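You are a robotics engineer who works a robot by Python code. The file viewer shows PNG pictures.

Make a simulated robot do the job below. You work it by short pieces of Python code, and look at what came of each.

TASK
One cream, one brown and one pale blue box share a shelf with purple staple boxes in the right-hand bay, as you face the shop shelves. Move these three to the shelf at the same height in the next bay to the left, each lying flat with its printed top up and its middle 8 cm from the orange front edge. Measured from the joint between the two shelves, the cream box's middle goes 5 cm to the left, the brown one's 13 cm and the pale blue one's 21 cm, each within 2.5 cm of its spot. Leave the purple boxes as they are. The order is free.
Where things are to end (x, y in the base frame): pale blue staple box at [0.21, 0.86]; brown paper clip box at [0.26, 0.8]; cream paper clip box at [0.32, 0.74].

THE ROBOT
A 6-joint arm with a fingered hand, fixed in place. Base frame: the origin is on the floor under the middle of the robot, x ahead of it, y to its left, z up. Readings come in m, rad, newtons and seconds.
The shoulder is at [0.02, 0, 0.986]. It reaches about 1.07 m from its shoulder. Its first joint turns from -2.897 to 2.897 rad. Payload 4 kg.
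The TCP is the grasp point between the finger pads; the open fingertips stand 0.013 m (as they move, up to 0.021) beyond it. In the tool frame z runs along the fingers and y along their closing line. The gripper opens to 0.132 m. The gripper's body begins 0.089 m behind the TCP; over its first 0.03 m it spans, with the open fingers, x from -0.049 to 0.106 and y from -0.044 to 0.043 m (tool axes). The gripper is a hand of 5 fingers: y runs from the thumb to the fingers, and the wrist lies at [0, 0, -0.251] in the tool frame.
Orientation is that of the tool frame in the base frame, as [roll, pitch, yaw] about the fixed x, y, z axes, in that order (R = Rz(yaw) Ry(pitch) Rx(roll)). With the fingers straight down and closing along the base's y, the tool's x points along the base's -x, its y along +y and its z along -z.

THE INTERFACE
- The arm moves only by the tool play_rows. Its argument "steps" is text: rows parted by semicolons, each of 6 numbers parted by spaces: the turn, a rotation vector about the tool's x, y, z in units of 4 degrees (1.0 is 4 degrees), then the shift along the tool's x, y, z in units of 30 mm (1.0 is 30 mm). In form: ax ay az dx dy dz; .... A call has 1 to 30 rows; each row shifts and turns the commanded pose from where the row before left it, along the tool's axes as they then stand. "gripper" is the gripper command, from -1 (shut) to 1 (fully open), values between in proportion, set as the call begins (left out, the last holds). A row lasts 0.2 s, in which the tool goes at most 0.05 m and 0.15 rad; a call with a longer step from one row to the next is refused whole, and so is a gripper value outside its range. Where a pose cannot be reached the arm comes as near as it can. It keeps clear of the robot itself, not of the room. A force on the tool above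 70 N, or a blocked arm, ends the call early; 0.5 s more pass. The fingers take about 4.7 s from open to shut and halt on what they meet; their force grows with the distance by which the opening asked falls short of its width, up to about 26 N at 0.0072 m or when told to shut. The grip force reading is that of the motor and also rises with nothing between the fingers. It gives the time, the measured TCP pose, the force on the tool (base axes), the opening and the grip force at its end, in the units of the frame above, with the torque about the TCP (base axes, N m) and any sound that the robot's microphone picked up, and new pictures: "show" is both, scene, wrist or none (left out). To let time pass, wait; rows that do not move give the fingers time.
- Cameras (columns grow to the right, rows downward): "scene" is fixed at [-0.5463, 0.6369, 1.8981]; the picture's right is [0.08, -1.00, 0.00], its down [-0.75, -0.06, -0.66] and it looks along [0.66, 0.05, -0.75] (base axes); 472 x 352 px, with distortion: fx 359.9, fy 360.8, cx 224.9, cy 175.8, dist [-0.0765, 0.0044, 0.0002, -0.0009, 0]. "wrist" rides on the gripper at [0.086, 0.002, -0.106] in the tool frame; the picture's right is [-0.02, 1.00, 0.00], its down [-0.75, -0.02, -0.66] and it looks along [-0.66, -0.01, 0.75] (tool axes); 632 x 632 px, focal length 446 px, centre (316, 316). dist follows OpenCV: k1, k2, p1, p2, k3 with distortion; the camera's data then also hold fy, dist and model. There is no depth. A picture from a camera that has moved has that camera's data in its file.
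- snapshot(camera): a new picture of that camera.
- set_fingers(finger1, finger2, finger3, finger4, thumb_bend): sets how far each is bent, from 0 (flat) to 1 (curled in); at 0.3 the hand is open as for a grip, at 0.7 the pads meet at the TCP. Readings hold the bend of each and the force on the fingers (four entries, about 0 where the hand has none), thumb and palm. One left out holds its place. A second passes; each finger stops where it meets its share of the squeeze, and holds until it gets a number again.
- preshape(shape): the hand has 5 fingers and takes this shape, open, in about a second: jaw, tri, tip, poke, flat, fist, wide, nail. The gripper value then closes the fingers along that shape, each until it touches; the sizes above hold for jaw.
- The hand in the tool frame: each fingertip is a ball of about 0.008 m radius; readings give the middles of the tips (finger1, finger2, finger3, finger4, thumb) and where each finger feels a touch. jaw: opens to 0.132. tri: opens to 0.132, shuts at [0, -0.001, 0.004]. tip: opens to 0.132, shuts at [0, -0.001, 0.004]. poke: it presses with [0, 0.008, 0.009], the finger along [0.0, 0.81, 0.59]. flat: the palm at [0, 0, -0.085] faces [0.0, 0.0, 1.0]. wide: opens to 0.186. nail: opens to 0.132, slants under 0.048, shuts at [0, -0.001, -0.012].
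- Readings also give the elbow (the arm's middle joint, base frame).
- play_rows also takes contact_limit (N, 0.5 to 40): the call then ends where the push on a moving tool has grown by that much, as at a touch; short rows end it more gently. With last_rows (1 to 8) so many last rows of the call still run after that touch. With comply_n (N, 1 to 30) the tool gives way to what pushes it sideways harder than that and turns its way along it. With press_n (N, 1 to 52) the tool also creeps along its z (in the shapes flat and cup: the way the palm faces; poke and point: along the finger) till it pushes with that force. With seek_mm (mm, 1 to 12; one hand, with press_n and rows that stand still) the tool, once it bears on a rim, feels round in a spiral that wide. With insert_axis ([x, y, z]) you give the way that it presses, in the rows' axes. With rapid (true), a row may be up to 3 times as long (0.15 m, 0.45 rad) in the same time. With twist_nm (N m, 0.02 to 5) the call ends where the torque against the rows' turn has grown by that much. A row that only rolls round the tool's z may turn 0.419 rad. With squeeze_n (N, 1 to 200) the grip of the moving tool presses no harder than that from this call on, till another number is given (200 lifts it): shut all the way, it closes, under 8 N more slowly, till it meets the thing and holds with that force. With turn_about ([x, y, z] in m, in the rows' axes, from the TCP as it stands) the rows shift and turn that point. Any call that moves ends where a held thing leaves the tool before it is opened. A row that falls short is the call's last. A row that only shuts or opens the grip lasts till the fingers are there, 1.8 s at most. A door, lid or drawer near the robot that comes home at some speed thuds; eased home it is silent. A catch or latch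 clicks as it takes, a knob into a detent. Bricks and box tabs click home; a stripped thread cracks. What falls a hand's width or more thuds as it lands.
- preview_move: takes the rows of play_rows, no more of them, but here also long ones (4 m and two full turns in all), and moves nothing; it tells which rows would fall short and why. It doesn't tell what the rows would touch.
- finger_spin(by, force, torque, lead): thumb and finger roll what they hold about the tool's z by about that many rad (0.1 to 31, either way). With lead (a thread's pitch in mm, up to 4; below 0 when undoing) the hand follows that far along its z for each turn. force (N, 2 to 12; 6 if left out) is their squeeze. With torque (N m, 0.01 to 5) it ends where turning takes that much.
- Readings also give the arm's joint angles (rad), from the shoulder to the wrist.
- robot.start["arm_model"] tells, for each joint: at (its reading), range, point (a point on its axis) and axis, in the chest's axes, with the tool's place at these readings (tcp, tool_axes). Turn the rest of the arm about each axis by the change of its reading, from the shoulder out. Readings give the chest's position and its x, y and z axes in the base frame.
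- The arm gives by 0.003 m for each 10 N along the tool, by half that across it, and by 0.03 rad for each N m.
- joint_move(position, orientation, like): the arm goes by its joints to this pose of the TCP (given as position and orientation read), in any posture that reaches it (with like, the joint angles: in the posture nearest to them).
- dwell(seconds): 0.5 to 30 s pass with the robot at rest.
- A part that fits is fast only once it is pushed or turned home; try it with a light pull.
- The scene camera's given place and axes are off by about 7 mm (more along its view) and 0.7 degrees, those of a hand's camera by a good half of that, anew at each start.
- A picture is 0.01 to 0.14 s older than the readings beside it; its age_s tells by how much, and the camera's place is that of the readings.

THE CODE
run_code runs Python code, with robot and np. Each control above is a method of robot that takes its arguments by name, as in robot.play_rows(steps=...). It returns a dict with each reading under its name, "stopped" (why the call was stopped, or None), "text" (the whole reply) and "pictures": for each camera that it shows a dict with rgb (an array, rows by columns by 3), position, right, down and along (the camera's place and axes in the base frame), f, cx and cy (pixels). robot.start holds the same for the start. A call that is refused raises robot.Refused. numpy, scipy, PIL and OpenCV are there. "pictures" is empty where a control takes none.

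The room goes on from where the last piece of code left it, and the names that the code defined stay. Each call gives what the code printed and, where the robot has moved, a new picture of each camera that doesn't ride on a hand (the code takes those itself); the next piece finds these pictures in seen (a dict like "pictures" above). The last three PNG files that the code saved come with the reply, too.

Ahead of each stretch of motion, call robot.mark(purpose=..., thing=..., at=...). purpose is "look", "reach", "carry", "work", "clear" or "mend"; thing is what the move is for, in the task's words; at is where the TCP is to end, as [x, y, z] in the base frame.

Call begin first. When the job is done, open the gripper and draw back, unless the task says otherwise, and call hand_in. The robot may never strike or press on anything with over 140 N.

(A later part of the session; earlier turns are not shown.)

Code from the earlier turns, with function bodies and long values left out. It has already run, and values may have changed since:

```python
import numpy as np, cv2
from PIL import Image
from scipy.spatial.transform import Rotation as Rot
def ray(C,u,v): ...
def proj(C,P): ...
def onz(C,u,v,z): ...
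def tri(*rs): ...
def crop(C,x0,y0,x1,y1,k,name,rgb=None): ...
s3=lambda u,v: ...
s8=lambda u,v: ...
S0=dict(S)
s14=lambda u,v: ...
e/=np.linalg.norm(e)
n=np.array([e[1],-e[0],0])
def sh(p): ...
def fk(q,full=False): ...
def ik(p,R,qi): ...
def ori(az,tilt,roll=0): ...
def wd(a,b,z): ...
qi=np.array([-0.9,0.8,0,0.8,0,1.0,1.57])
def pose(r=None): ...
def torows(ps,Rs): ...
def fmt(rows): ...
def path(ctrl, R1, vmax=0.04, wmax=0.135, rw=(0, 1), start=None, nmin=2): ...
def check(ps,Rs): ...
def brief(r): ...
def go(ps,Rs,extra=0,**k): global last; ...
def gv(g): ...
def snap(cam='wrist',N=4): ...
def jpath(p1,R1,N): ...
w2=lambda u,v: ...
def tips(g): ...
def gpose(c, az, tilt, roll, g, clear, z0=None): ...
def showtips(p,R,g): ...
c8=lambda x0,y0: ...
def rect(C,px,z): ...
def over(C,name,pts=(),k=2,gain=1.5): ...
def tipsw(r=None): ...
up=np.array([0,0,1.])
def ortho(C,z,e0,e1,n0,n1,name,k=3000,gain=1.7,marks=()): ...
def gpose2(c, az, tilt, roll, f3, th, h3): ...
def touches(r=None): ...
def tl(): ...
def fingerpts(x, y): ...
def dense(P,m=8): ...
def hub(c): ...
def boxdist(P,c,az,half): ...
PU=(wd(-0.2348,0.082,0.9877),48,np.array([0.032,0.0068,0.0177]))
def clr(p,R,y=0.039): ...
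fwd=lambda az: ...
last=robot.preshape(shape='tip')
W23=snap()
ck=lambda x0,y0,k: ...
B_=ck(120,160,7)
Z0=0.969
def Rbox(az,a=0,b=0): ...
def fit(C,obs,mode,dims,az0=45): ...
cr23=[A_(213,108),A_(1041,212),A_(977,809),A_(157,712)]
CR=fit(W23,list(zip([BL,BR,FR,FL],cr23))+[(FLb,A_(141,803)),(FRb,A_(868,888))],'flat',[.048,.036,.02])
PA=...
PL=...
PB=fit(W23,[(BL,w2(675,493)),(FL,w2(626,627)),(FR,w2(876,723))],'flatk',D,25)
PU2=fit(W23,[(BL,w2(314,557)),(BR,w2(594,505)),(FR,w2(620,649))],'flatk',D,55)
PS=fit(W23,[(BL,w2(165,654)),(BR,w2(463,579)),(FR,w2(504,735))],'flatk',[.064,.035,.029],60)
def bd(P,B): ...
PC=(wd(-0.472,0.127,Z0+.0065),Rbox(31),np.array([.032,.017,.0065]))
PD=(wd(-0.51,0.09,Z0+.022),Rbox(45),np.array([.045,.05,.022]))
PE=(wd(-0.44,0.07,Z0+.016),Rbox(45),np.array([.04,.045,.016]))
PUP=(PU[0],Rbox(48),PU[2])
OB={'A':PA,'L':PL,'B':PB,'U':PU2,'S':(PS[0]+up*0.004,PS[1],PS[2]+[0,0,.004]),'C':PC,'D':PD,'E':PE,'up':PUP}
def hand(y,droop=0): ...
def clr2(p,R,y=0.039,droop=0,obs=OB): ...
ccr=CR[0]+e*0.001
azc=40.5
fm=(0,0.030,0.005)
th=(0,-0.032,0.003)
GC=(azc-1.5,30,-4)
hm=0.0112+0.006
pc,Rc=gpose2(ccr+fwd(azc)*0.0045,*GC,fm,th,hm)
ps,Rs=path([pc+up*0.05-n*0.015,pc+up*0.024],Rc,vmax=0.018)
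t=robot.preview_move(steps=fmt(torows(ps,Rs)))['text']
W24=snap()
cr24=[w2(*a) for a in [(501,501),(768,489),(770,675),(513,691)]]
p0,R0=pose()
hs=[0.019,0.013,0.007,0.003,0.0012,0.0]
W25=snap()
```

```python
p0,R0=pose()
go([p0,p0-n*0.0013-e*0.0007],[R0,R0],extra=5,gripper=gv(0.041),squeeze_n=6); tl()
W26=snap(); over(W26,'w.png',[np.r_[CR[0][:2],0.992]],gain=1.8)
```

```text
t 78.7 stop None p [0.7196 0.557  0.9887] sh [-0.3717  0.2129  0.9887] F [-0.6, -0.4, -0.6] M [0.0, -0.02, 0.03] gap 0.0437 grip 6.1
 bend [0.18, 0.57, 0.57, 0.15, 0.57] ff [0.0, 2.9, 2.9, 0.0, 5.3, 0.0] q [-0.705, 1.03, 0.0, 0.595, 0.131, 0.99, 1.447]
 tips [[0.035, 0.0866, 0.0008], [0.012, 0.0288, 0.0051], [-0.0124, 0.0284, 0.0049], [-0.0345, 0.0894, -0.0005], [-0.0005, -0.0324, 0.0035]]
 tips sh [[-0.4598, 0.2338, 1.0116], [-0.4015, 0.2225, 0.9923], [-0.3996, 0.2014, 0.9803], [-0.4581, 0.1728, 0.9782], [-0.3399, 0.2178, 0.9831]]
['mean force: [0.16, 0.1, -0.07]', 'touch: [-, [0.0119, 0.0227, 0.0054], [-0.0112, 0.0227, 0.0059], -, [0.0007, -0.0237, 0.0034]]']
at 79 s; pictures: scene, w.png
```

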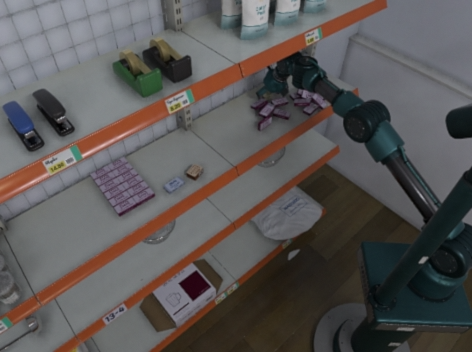

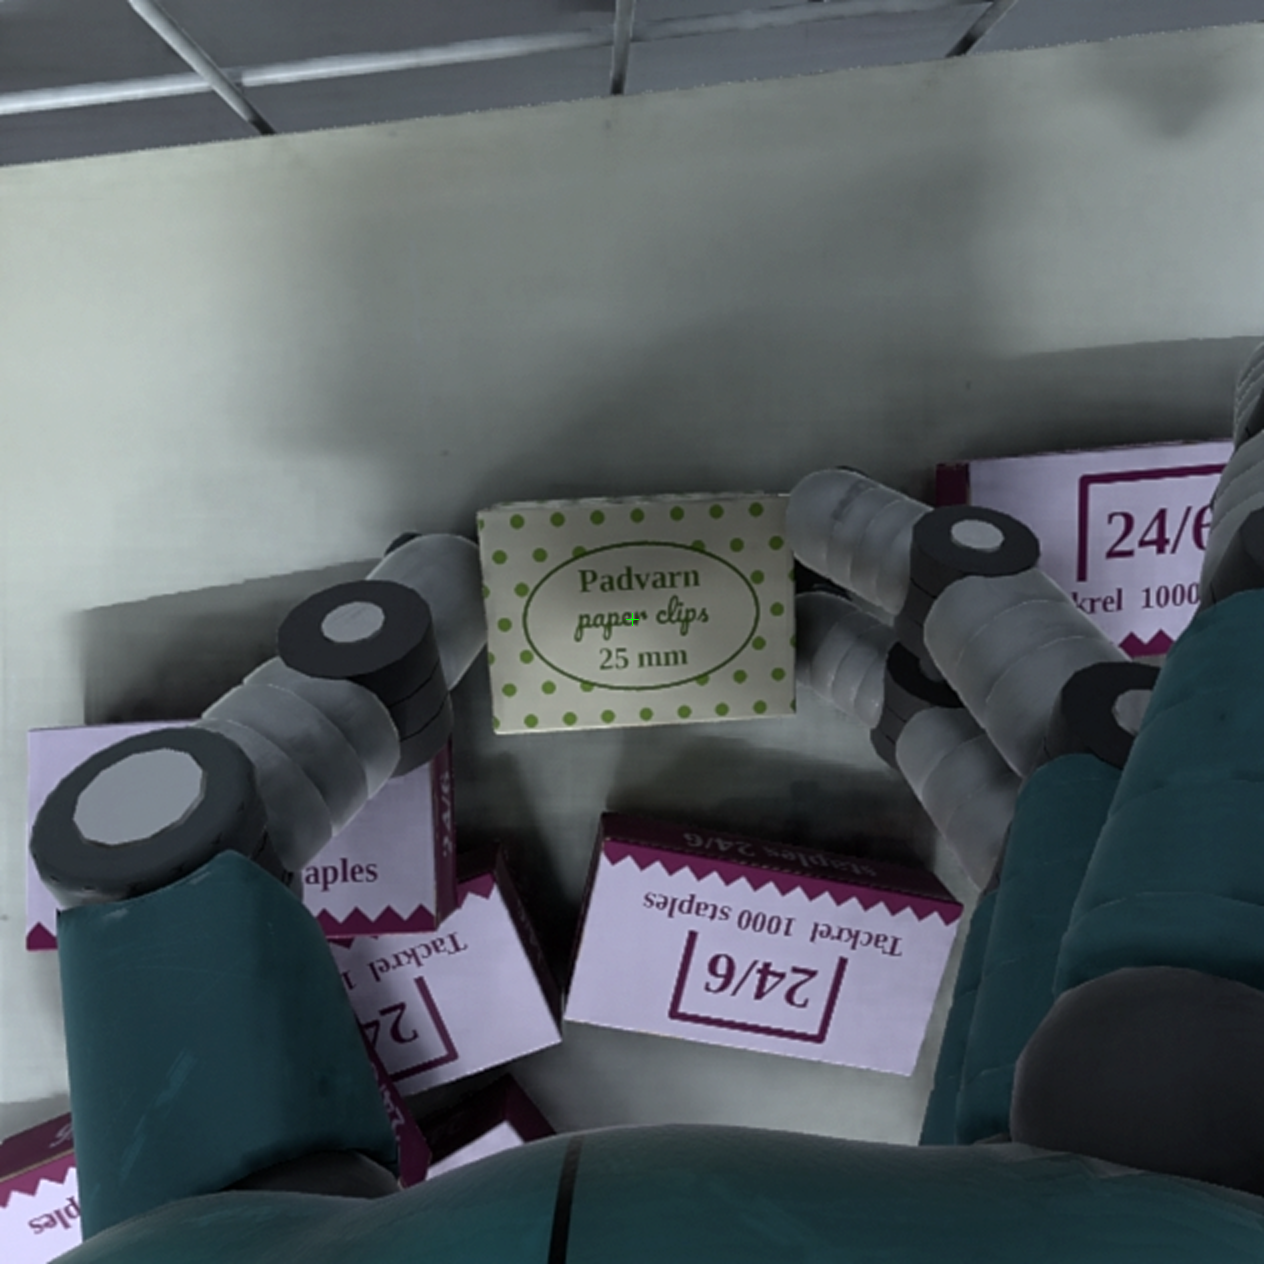

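```python
cr26=[w2(*a) for a in [(477,511),(794,494),(795,713),(494,734)]]
ccr,azc=rect(W26,cr26,0.9922); ccr=ccr+e*0.001
pg,Rg=pose(); boxT=Rg.T@(ccr-pg); tcr=wd(0.0405,0.066,0.9922)
Rp=Rot.from_euler('z',7,degrees=True).as_matrix()@Rg; pp=tcr-Rp@boxT
Rl=ori(GC[0]+1,32.5,-4)@ori(*GC).T@Rg
pl=pg+up*0.05+e*0.016-n*0.002
def at(a,b,h): return wd(a,b,pg[2]+h)
s0=sh(pg); s1=sh(pp)
key=[pg,pg+up*0.003,pg+up*0.013,pg+up*0.028+e*0.001,pg+up*0.042+e*0.006,pl]
Rk=[Rg@Rot.from_rotvec(Rot.from_matrix(Rg.T@Rl).as_rotvec()*f).as_matrix() for f in (0,0,0.2,0.55,0.85,1)]
from math import comb
C=np.array([pl,at(-0.22,0.21,0.062),at(-0.10,0.13,0.05),pp+up*0.009]); u=np.linspace(0,1,400)
B=sum(comb(3,k)*((1-u)**(3-k)*u**k)[:,None]*C[k] for k in range(4)); c=np.r_[0,np.cumsum(np.linalg.norm(np.diff(B,axis=0),axis=1))]
wv=np.array([.65,.85]+[1]*14+[.8,.5,.2]); s=np.cumsum(wv)/wv.sum()
ps=key+[np.array([np.interp(x*c[-1],c,B[:,k]) for k in range(3)]) for x in s]
Rs=Rk+[Rl@Rot.from_rotvec(Rot.from_matrix(Rl.T@Rp).as_rotvec()*x).as_matrix() for x in s]
mins=[min(clr2(p,R,0.029,0.8).values(),key=lambda v:float(v.split()[1])) for p,R in zip(ps,Rs)]; print(mins)
check(ps,Rs)
t=robot.preview_move(steps=fmt(torows(ps,Rs)))['text']; print(t,len(ps))
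```

```text
c [0.7199 0.554  0.9922] sh [-0.374   0.211   0.9922] sides [0.0459 0.0331 0.0458 0.0333] az 41.1
['L 0.0042', 'L 0.0057', 'A 0.0102', 'A 0.0185', 'A 0.0300', 'D 0.0360', 'B 0.0394', 'B 0.0379', 'B 0.0376', 'L 0.0307', 'S 0.0184', 'S 0.0143', 'S 0.0130', 'S 0.0113', 'S 0.0196', 'up 0.0226', 'up 0.0169', 'up 0.0295', 'up 0.0504', 'up 0.0729', 'up 0.0957', 'up 0.1189', 'up 0.1378', 'up 0.1496', 'up 0.1540']
[-0.372  0.213  0.989] wr [-0.342  0.09   1.206] j5 [-0.324  0.008  1.211] el [-0.3  -0.27  1.19] [-0.71  1.03  0.    0.6   0.14  0.98  1.45] 0.0
[-0.372  0.213  0.992] wr [-0.342  0.09   1.209] j5 [-0.324  0.008  1.213] el [-0.3  -0.27  1.19] [-0.71  1.03  0.    0.59  0.14  0.99  1.44] 0.0
[-0.372  0.213  1.002] wr [-0.343  0.088  1.218] j5 [-0.324  0.006  1.22 ] el [-0.3  -0.27  1.19] [-0.71  1.02  0.    0.58  0.14  1.    1.44] 0.0
[-0.371  0.213  1.017] wr [-0.342  0.084  1.231] j5 [-0.324  0.002  1.232] el [-0.3  -0.27  1.19] [-0.71  1.01  0.    0.58  0.13  1.01  1.44] 0.0
[-0.366  0.213  1.031] wr [-0.338  0.081  1.243] j5 [-0.32  -0.001  1.242] el [-0.3  -0.27  1.2 ] [-0.71  0.99  0.    0.57  0.13  1.01  1.44] 0.0
[-0.356  0.211  1.039] wr [-0.328  0.078  1.25 ] j5 [-0.311 -0.005  1.25 ] el [-0.29 -0.28  1.21] [-0.72  0.98  0.    0.59  0.14  1.01  1.44] 0.0
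[-0.339  0.21   1.04 ] wr [-0.312  0.077  1.252] j5 [-0.295 -0.005  1.251] el [-0.28 -0.28  1.21] [-0.75  0.97  0.    0.6   0.16  1.    1.44] 0.0
[-0.318  0.209  1.041] wr [-0.291  0.076  1.253] j5 [-0.275 -0.006  1.254] el [-0.27 -0.28  1.21] [-0.78  0.96  0.    0.61  0.18  1.    1.44] 0.0
[-0.293  0.205  1.043] wr [-0.267  0.073  1.255] j5 [-0.252 -0.01   1.256] el [-0.26 -0.28  1.22] [-0.81  0.94  0.    0.65  0.21  0.99  1.44] 0.0
[-0.268  0.2    1.043] wr [-0.243  0.068  1.256] j5 [-0.229 -0.015  1.259] el [-0.24 -0.29  1.23] [-0.85  0.92  0.    0.68  0.23  0.97  1.45] 0.0
[-0.244  0.193  1.043] wr [-0.22   0.062  1.256] j5 [-0.206 -0.021  1.261] el [-0.23 -0.29  1.24] [-0.88  0.9   0.    0.73  0.25  0.95  1.46] 0.0
[-0.219  0.186  1.042] wr [-0.196  0.055  1.256] j5 [-0.184 -0.028  1.262] el [-0.22 -0.3   1.24] [-0.92  0.88  0.    0.77  0.27  0.93  1.48] 0.0
[-0.196  0.177  1.041] wr [-0.173  0.047  1.255] j5 [-0.163 -0.036  1.263] el [-0.21 -0.31  1.25] [-0.95  0.86  0.    0.82  0.28  0.91  1.49] 0.0
[-0.172  0.168  1.039] wr [-0.151  0.038  1.253] j5 [-0.142 -0.045  1.264] el [-0.2  -0.32  1.26] [-0.99  0.84  0.    0.86  0.3   0.9   1.51] 0.0
[-0.149  0.158  1.037] wr [-0.128  0.028  1.251] j5 [-0.121 -0.055  1.263] el [-0.18 -0.32  1.27] [-1.02  0.82  0.    0.9   0.32  0.88  1.53] 0.0
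[-0.126  0.148  1.034] wr [-0.106  0.018  1.249] j5 [-0.1   -0.065  1.263] el [-0.17 -0.33  1.27] [-1.06  0.81  0.    0.94  0.33  0.86  1.54] 0.0
[-0.103  0.137  1.031] wr [-0.084  0.008  1.246] j5 [-0.08  -0.075  1.261] el [-0.16 -0.34  1.28] [-1.09  0.79  0.    0.97  0.34  0.84  1.56] 0.0
[-0.081  0.126  1.027] wr [-0.062 -0.003  1.242] j5 [-0.06  -0.085  1.259] el [-0.15 -0.34  1.28] [-1.13  0.78  0.    1.01  0.36  0.83  1.58] 0.0
[-0.058  0.115  1.023] wr [-0.041 -0.013  1.238] j5 [-0.04  -0.095  1.257] el [-0.14 -0.35  1.28] [-1.16  0.78  0.    1.03  0.37  0.81  1.6 ] 0.0
[-0.036  0.104  1.018] wr [-0.019 -0.023  1.234] j5 [-0.02  -0.105  1.253] el [-0.13 -0.36  1.28] [-1.2   0.77  0.    1.05  0.39  0.8   1.62] 0.0
[-0.014  0.093  1.013] wr [ 0.002 -0.034  1.229] j5 [ 0.    -0.115  1.25 ] el [-0.12 -0.36  1.28] [-1.23  0.77  0.    1.07  0.4   0.8   1.64] 0.0
[0.008 0.083 1.007] wr [ 0.024 -0.044  1.223] j5 [ 0.02  -0.125  1.245] el [-0.11 -0.37  1.28] [-1.27  0.77  0.    1.08  0.42  0.79  1.66] 0.0
[0.026 0.075 1.002] wr [ 0.041 -0.052  1.219] j5 [ 0.036 -0.133  1.241] el [-0.1  -0.37  1.28] [-1.3   0.78  0.    1.09  0.43  0.78  1.67] 0.0
[0.038 0.07  0.999] wr [ 0.052 -0.056  1.216] j5 [ 0.046 -0.137  1.238] el [-0.09 -0.37  1.28] [-1.32  0.78  0.    1.09  0.44  0.78  1.68] 0.0
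[0.042 0.068 0.998] wr [ 0.056 -0.058  1.215] j5 [ 0.05  -0.139  1.237] el [-0.09 -0.37  1.28] [-1.32  0.78  0.    1.09  0.44  0.78  1.68] 0.0
every row is in reach
fingertips at the last pose, as now bent (base frame): [[0.406, 0.708, 1.019], [0.353, 0.734, 1.0], [0.339, 0.719, 0.988], [0.367, 0.66, 0.986], [0.302, 0.768, 0.992]] 25
at 79 s; pictures: scene
```

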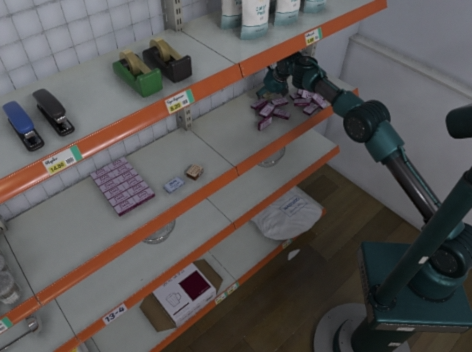

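```python
robot.mark(purpose='carry',thing='cream paper clip box',at=pp.round(3).tolist())
go(ps,Rs); tl()
W27=snap(); over(W27,'w.png',[tcr]); r27=last
p0,R0=pose(); print(sh(p0+R0@boxT))
```

```text
t 83.9 stop None p [0.3233 0.7443 0.9963] sh [0.0418 0.0674 0.9963] F [0.7, 0.4, -0.4] M [0.01, -0.02, 0.01] gap 0.0436 grip 5.9
 bend [0.27, 0.57, 0.57, 0.25, 0.57] ff [0.1, 2.8, 2.3, 0.0, 5.3, 0.0] q [-1.325, 0.785, 0.0, 1.089, 0.447, 0.778, 1.689]
 tips [[0.035, 0.0781, 0.0043], [0.012, 0.0288, 0.0051], [-0.0124, 0.0284, 0.0049], [-0.0351, 0.0789, 0.0032], [-0.0005, -0.0324, 0.0035]]
 tips sh [[-0.035, 0.0999, 1.0157], [0.0132, 0.0804, 1.0], [0.0127, 0.0592, 0.9878], [-0.0384, 0.0388, 0.9814], [0.0739, 0.0686, 0.9908]]
['touch: [-, [0.012, 0.0223, 0.0049], [-0.0111, 0.0234, 0.0045], -, [0.0002, -0.0234, 0.0029]]']
[0.0403 0.0656 0.9998]
at 84 s; pictures: scene, w.png
```

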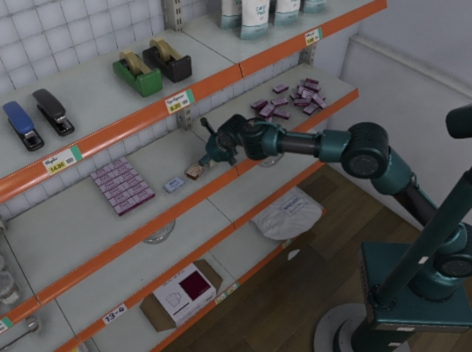

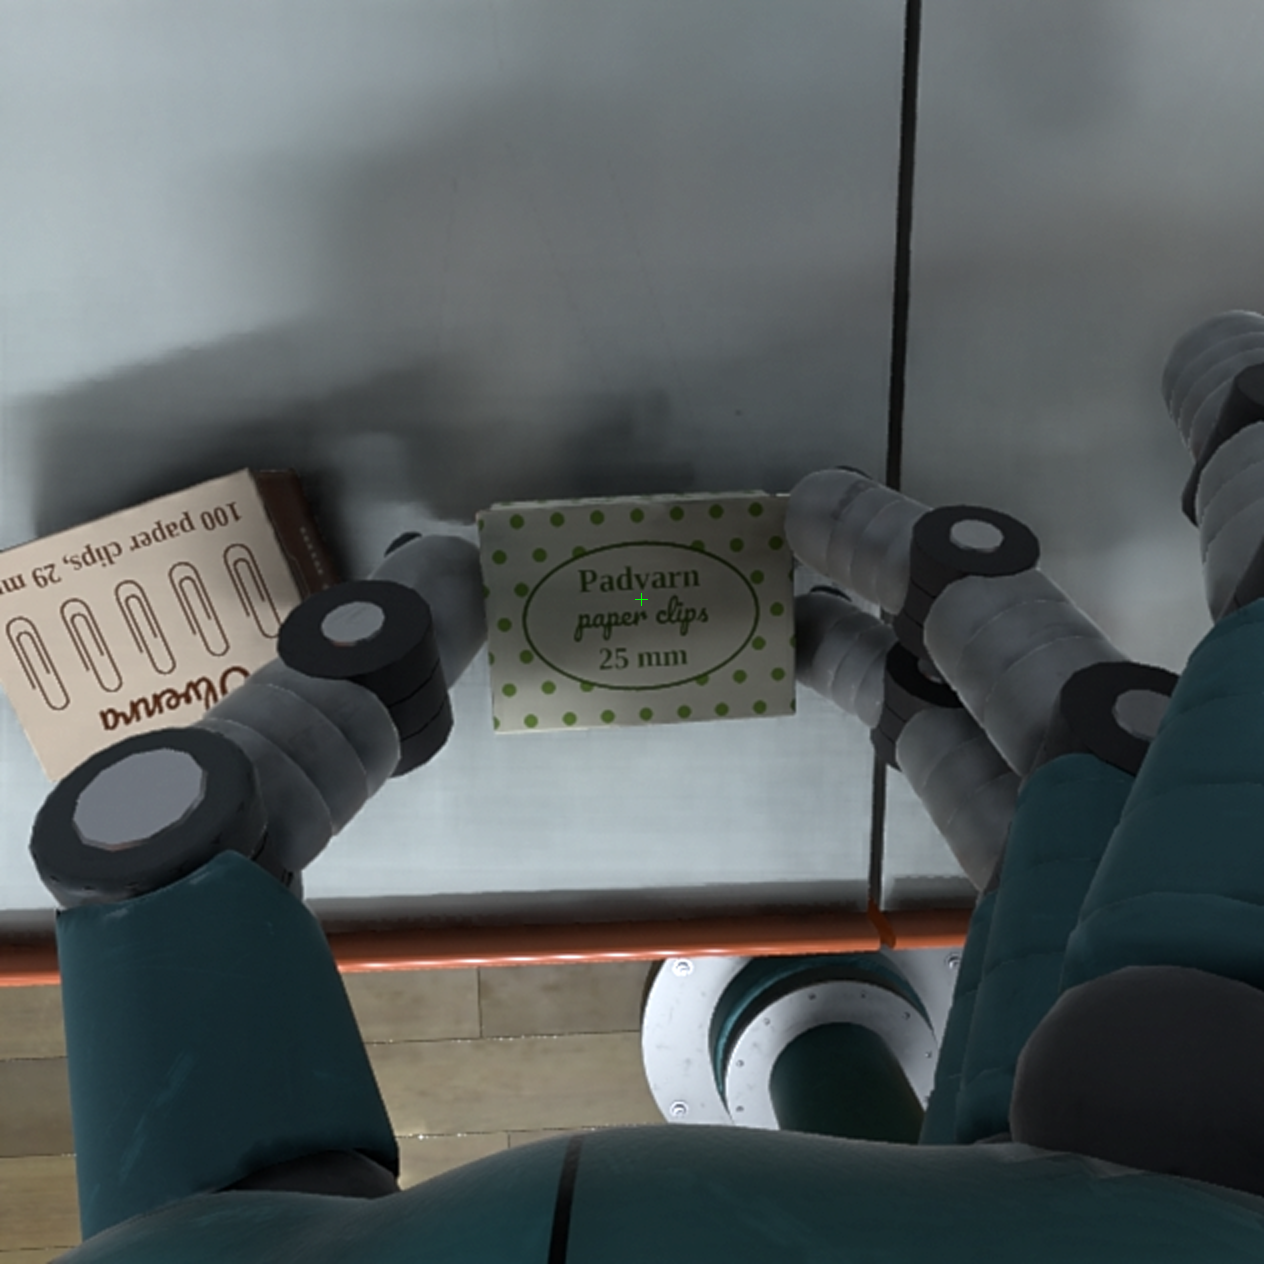

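```python
print(sh(onz(W27,*w2(895,480),.969)),sh(onz(W27,*w2(875,900),.969)))
p0,R0=pose(); Rq=Rot.from_rotvec(fwd(46)*np.radians(-2)).as_matrix()@R0
pq=wd(0.0405,0.066,0.9929)-Rq@boxT
go([p0,pq+up*0.005,pq+up*0.0028,pq+up*0.0012,pq],[R0]+[Rq]*4,contact_limit=2.5,squeeze_n=3.5); tl()
p0,R0=pose(); print(sh(p0+R0@boxT))
```

```text
[-0.0076  0.0833  0.969 ] [-0.0071  0.0007  0.969 ]
t 85.3 stop None p [0.3236 0.7449 0.9906] sh [0.042  0.068  0.9906] F [0.3, 0.4, 0.4] M [0.01, 0.02, -0.03] gap 0.0437 grip 3.4
 bend [0.17, 0.57, 0.57, 0.17, 0.56] ff [0.1, 2.3, 1.4, 0.0, 4.2, 0.0] q [-1.339, 0.806, 0.0, 1.066, 0.497, 0.787, 1.644]
 tips [[0.0348, 0.087, -0.001], [0.012, 0.0288, 0.0051], [-0.0124, 0.0284, 0.0049], [-0.0346, 0.0878, -0.0006], [-0.0005, -0.0332, 0.002]]
 tips sh [[-0.0424, 0.0983, 1.0179], [0.0136, 0.0812, 0.9952], [0.0126, 0.0599, 0.9832], [-0.0473, 0.0384, 0.9831], [0.0748, 0.0683, 0.9851]]
['touch: [-, [0.0123, 0.0228, 0.0048], [-0.0106, 0.0235, 0.0053], -, [-0.0002, -0.0236, 0.0033]]']
[0.0406 0.0663 0.9942]
at 85 s; pictures: scene
```

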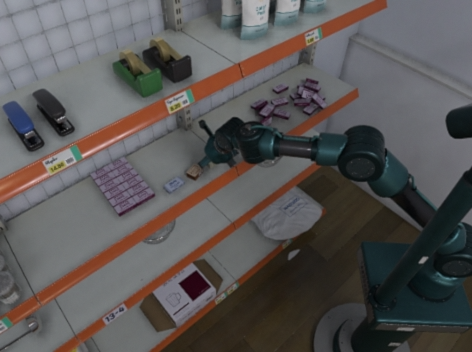

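```python
go([p0,p0-up*0.0014],[R0,R0],contact_limit=2.5)
pend=wd(0.04,-0.07,1.11)
robot.mark(purpose='clear',thing='cream paper clip box',at=pend.round(3).tolist())
p0,R0=pose()
go([p0,p0],[R0,R0],gripper=gv(0.054)); tl()
W28=snap(); over(W28,'w.png',[tcr])
```

```text
t 85.8 stop None p [0.324  0.7447 0.99  ] sh [0.0416 0.0681 0.99  ] F [0.5, -0.8, -0.7] M [0.01, -0.01, 0.01] gap 0.0437 grip 3.7
 bend [0.17, 0.57, 0.57, 0.17, 0.56] ff [0.1, 2.4, 1.6, 0.0, 4.3, 0.0] q [-1.339, 0.806, 0.0, 1.068, 0.496, 0.785, 1.646]
 tips [[0.0348, 0.087, -0.001], [0.012, 0.0288, 0.0051], [-0.0124, 0.0284, 0.0049], [-0.0357, 0.0881, -0.0016], [-0.0005, -0.0332, 0.002]]
 tips sh [[-0.0428, 0.0984, 1.0173], [0.0132, 0.0813, 0.9946], [0.0122, 0.0601, 0.9826], [-0.048, 0.0371, 0.9829], [0.0744, 0.0685, 0.9845]]
t 87.1 stop None p [0.3241 0.7446 0.9897] sh [0.0415 0.0681 0.9897] F [1.4, -0.8, 1.3] M [0.05, 0.07, 0.04] gap 0.0535 grip 0.1
 bend [0.17, 0.54, 0.54, 0.17, 0.52] ff [0.0, 0.0, 0.0, 0.1, 2.1, 0.0] q [-1.339, 0.805, 0.0, 1.072, 0.492, 0.784, 1.648]
 tips [[0.0348, 0.087, -0.001], [0.0126, 0.0343, 0.0056], [-0.0117, 0.0341, 0.0061], [-0.0357, 0.0881, -0.0016], [0.0004, -0.0379, 0.0026]]
 tips sh [[-0.043, 0.0983, 1.017], [0.0076, 0.0821, 0.9947], [0.0063, 0.0613, 0.9822], [-0.0481, 0.0371, 0.9825], [0.0789, 0.0695, 0.9837]]
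['mean force: [0.68, -0.29, 1.55]', 'touch: [-, -, -, -, [-0.0065, -0.0431, 0.0136]]']
at 87 s; pictures: scene, w.png
```

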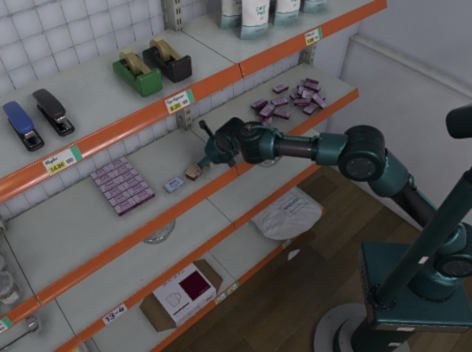

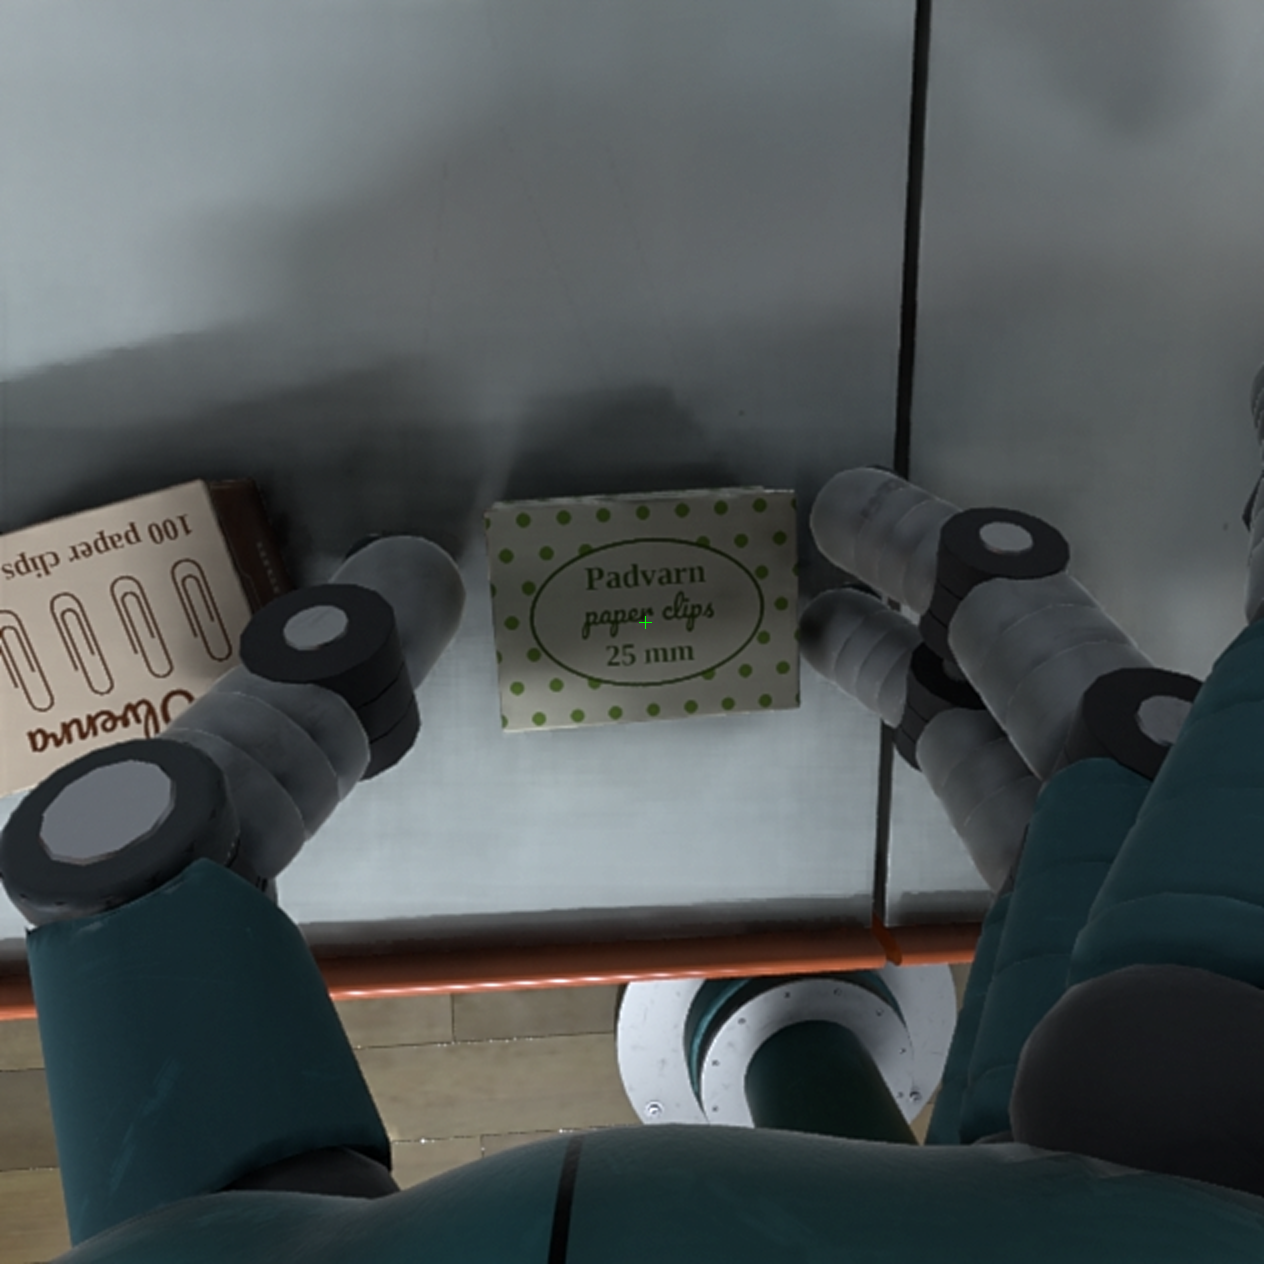

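```python
p0,R0=pose()
ps,Rs=path([p0+up*0.022-n*0.005-e*0.001,p0+up*0.04-n*0.018-e*0.001],R0,vmax=0.018)
go(ps,Rs)
p0,R0=pose()
ps,Rs=path([p0+up*0.04-n*0.04,pend],ori(55,38,0),vmax=0.02)
t=robot.preview_move(steps=fmt(torows(ps,Rs)))['text']; assert t.startswith('every row')
check(ps,Rs)
go(ps,Rs,gripper=1.0,squeeze_n=200)
W29=snap(); over(W29,'w.png')
S29=snap('scene',12)
Image.fromarray(np.vstack([cv2.resize(np.clip(x['rgb'][70:150,225:345]*1.7,0,255).astype(np.uint8),None,fx=8,fy=8,interpolation=cv2.INTER_CUBIC) for x in (S0,S29)])).save('cmp.png')
Image.fromarray(np.clip(abs(S29['rgb'].astype(int)-S0['rgb'])*5,0,255).astype(np.uint8)).resize((1416,1056)).save('d.png')
```

```text
t 88.6 stop None p [0.311  0.731  1.0288] sh [0.0412 0.0493 1.0288] F [-0.1, 0.5, 0.0] M [0.03, -0.01, -0.05] gap 0.0538 grip 0.0
 bend [0.01, 0.54, 0.54, 0.02, 0.53] ff [0.1, 0.0, 0.0, 0.0, 0.0, 0.0] q [-1.356, 0.744, 0.0, 1.082, 0.532, 0.831, 1.614]
 tips [[0.0344, 0.1019, -0.012], [0.0124, 0.0347, 0.0049], [-0.012, 0.0346, 0.0049], [-0.0355, 0.1008, -0.0103], [0.0003, -0.0372, 0.0028]]
 tips sh [[-0.057, 0.0738, 1.067], [0.007, 0.0627, 1.0344], [0.0057, 0.0416, 1.0222], [-0.0602, 0.0141, 1.0306], [0.078, 0.0506, 1.0226]]
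[0.041 0.049 1.029] wr [ 0.063 -0.077  1.245] j5 [ 0.062 -0.159  1.264] el [-0.09 -0.39  1.29] [-1.36  0.74  0.    1.09  0.53  0.83  1.62] 0.0
[0.041 0.046 1.032] wr [ 0.061 -0.081  1.248] j5 [ 0.059 -0.163  1.267] el [-0.09 -0.39  1.3 ] [-1.36  0.73  0.    1.11  0.52  0.82  1.63] 0.0
[0.041 0.037 1.04 ] wr [ 0.057 -0.093  1.254] j5 [ 0.051 -0.174  1.275] el [-0.1  -0.41  1.31] [-1.36  0.69  0.    1.17  0.48  0.79  1.65] 0.0
[0.041 0.023 1.052] wr [ 0.049 -0.112  1.264] j5 [ 0.041 -0.192  1.287] el [-0.11 -0.42  1.33] [-1.36  0.63  0.    1.25  0.44  0.74  1.68] 0.0
[0.041 0.008 1.063] wr [ 0.043 -0.131  1.273] j5 [ 0.031 -0.21   1.297] el [-0.12 -0.44  1.35] [-1.36  0.57  0.    1.32  0.41  0.7   1.7 ] 0.0
[ 0.041 -0.007  1.074] wr [ 0.036 -0.149  1.281] j5 [ 0.023 -0.228  1.307] el [-0.12 -0.46  1.36] [-1.36  0.52  0.    1.39  0.38  0.66  1.71] 0.0
[ 0.041 -0.023  1.084] wr [ 0.03  -0.168  1.289] j5 [ 0.014 -0.246  1.316] el [-0.13 -0.47  1.37] [-1.37  0.47  0.    1.45  0.36  0.63  1.73] 0.0
[ 0.04  -0.039  1.093] wr [ 0.024 -0.187  1.296] j5 [ 0.007 -0.264  1.324] el [-0.14 -0.49  1.38] [-1.38  0.42  0.    1.51  0.34  0.6   1.74] 0.0
[ 0.04  -0.056  1.102] wr [ 0.019 -0.206  1.302] j5 [-0.001 -0.282  1.332] el [-0.15 -0.51  1.39] [-1.38  0.38  0.    1.57  0.32  0.57  1.75] 0.0
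[ 0.04  -0.066  1.108] wr [ 0.015 -0.218  1.307] j5 [-0.005 -0.294  1.336] el [-0.16 -0.52  1.4 ] [-1.39  0.35  0.    1.6   0.31  0.56  1.75] 0.0
[ 0.04 -0.07  1.11] wr [ 0.014 -0.223  1.308] j5 [-0.007 -0.298  1.338] el [-0.16 -0.52  1.4 ] [-1.39  0.34  0.    1.61  0.31  0.55  1.75] 0.0
t 91.0 stop None p [0.2288 0.6457 1.1102] sh [ 0.0397 -0.0692  1.1102] F [-0.2, -0.3, 1.1] M [0.04, -0.02, -0.01] gap 0.1314 grip 0.1
 bend [0.01, 0.3, 0.3, 0.01, 0.27] ff [0.0, 0.0, 0.0, 0.1, 0.0, 0.1] q [-1.393, 0.34, 0.0, 1.606, 0.311, 0.559, 1.754]
 tips [[0.0344, 0.1019, -0.012], [0.0115, 0.0746, 0.0049], [-0.0118, 0.0744, 0.0053], [-0.0344, 0.1005, -0.0109], [-0.0003, -0.0758, 0.0031]]
 tips sh [[-0.0575, -0.0327, 1.1408], [-0.0319, -0.0448, 1.1134], [-0.0347, -0.0628, 1.0987], [-0.0651, -0.0858, 1.0976], [0.1147, -0.0802, 1.1076]]
at 91 s; pictures: scene, w.png, cmp.png, d.png
```

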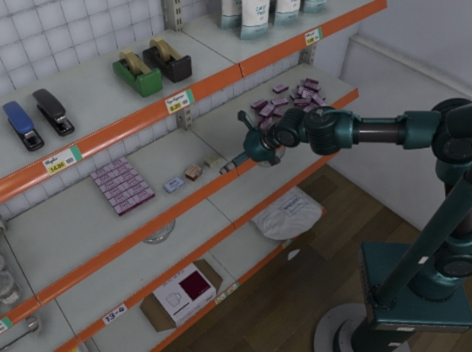

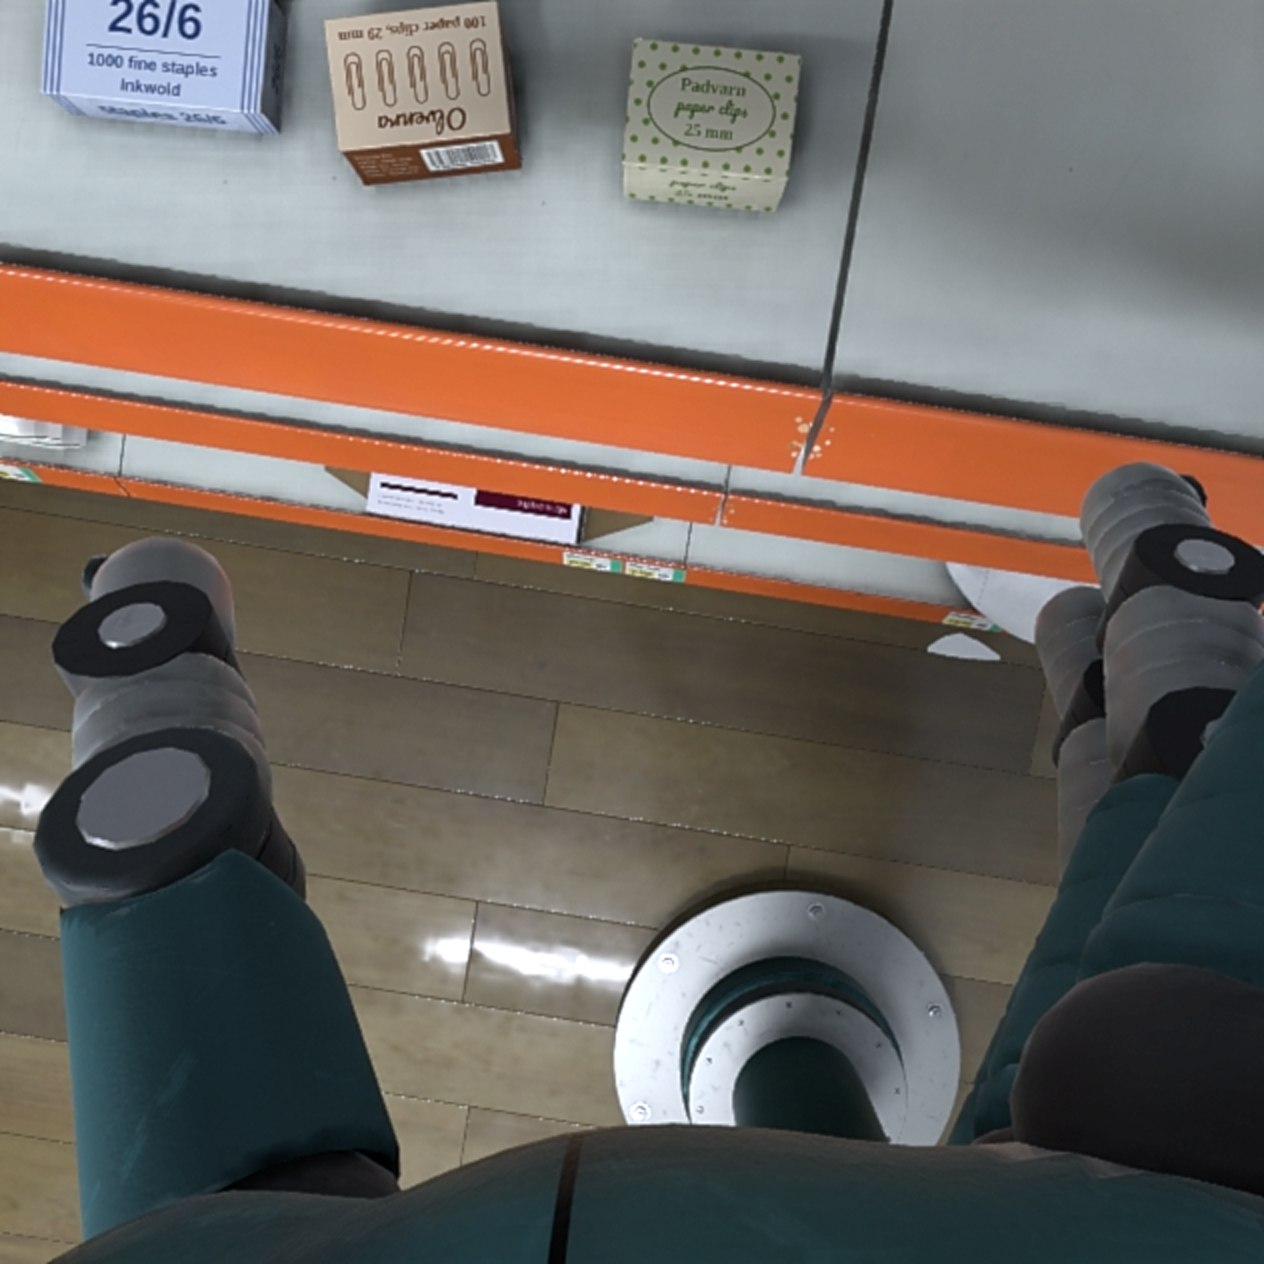

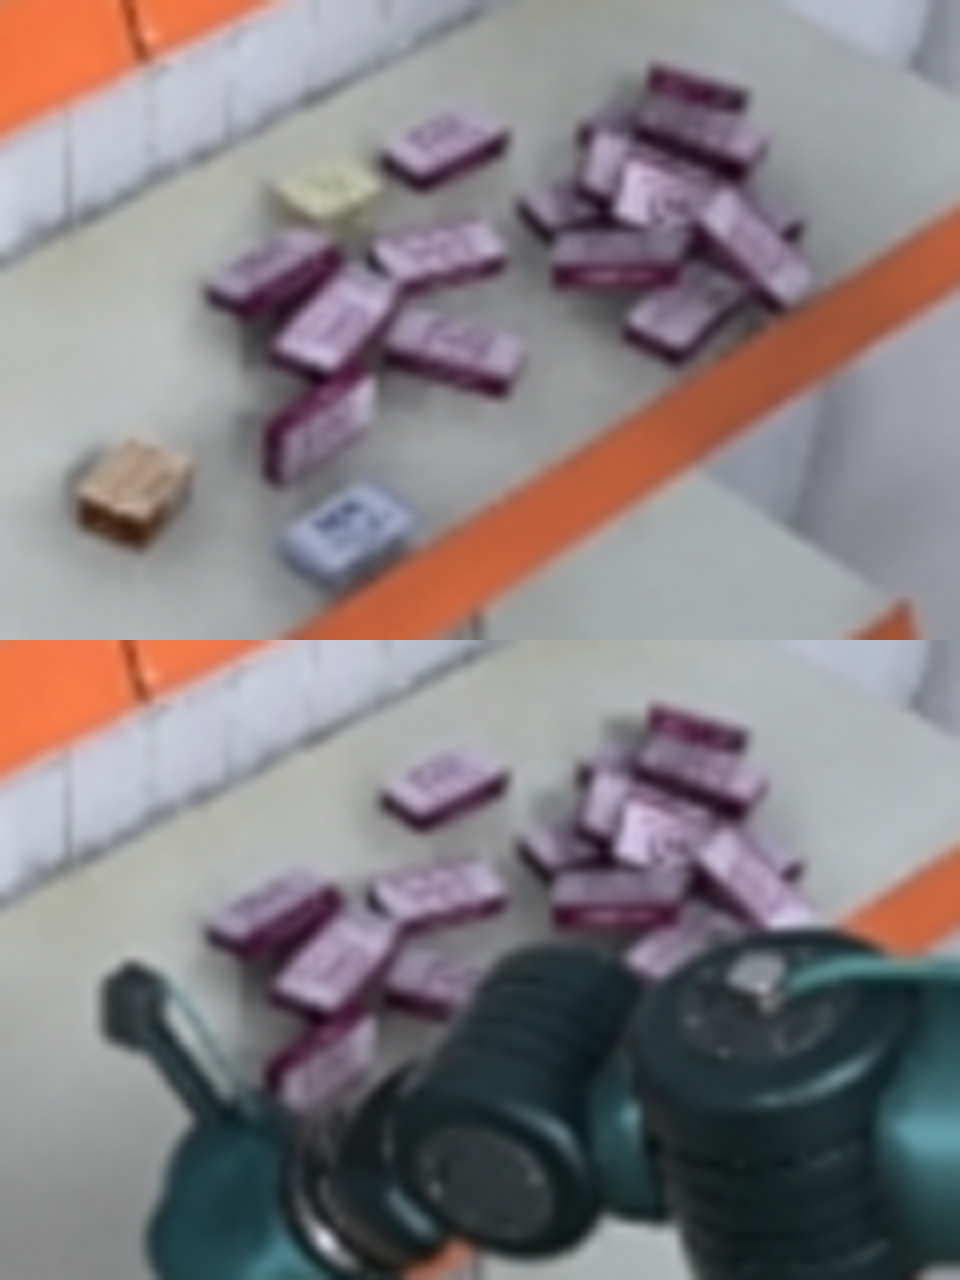

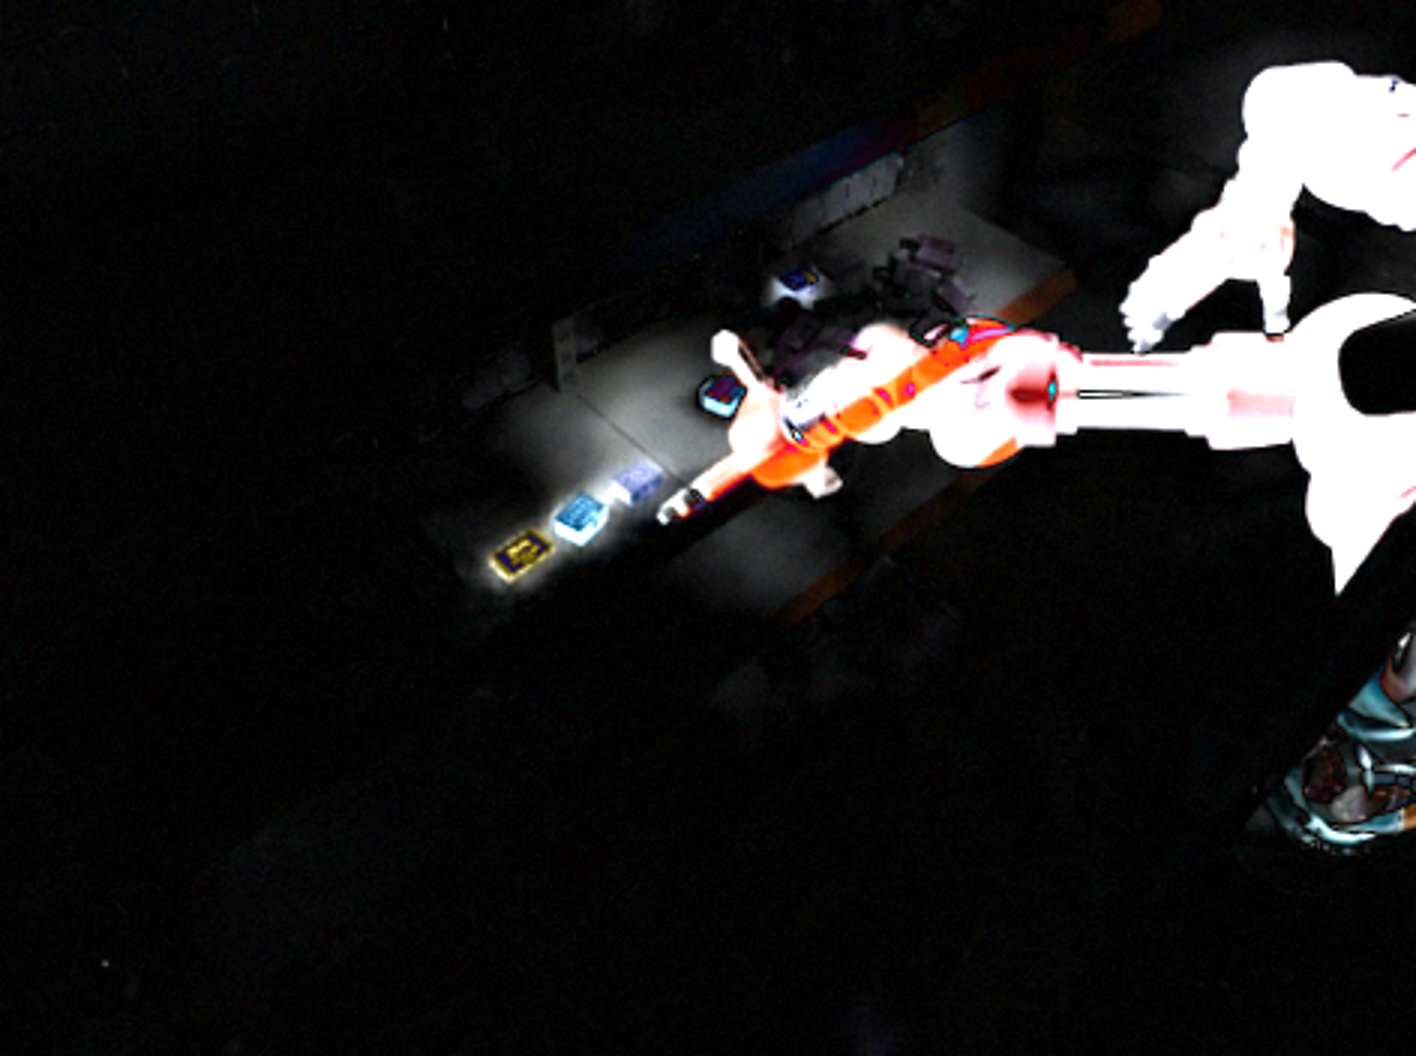

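```python
c1,_=rect(W29,[w2(*a) for a in [(634,39),(802,53),(788,176),(622,161)]],0.9922)
c2,_=rect(W29,[w2(*a) for a in [(323,20),(498,1),(511,134),(340,153)]],0.9905)
a=onz(W29,*w2(43,91),.982); b=onz(W29,*w2(259,113),.982); d=(b-a)/np.linalg.norm(b-a); c3=(a+b)/2+np.cross(up,d)*0.0171
j=sh(onz(W29,*w2(865,160),.969))[0]; rt=sh(onz(W29,*w2(500,343),.977))[1]; rb=sh(onz(W29,*w2(500,425),.94))[1]
for k,c,t in [('cream',c1,(.32,.74)),('brown',c2,(.26,.8)),('blue',c3,(.21,.86))]:
    print(k,c[:2],'left of joint %.3f'%(sh(c)[0]-j),'from rail top %.3f front %.3f'%(sh(c)[1]-rt,sh(c)[1]-rb),'off %.4f'%np.linalg.norm(c[:2]-t))
```

```text
c [0.3241 0.7414 0.9922] sh [0.0392 0.0658 0.9922] sides [0.0464 0.0331 0.0463 0.0328] az 48.7
c [0.2637 0.7973 0.9905] sh [0.1214 0.0631 0.9905] sides [0.0491 0.036  0.0483 0.0362] az 59.5
cream [0.3241 0.7414] left of joint 0.048 from rail top 0.068 front 0.087 off 0.0043
brown [0.2637 0.7973] left of joint 0.130 from rail top 0.066 front 0.084 off 0.0046
blue [0.2097 0.8555] left of joint 0.210 from rail top 0.069 front 0.088 off 0.0045
at 91 s; pictures: none, as the robot has not moved
```

Request:
hand_in()

```text
Handed in.
```

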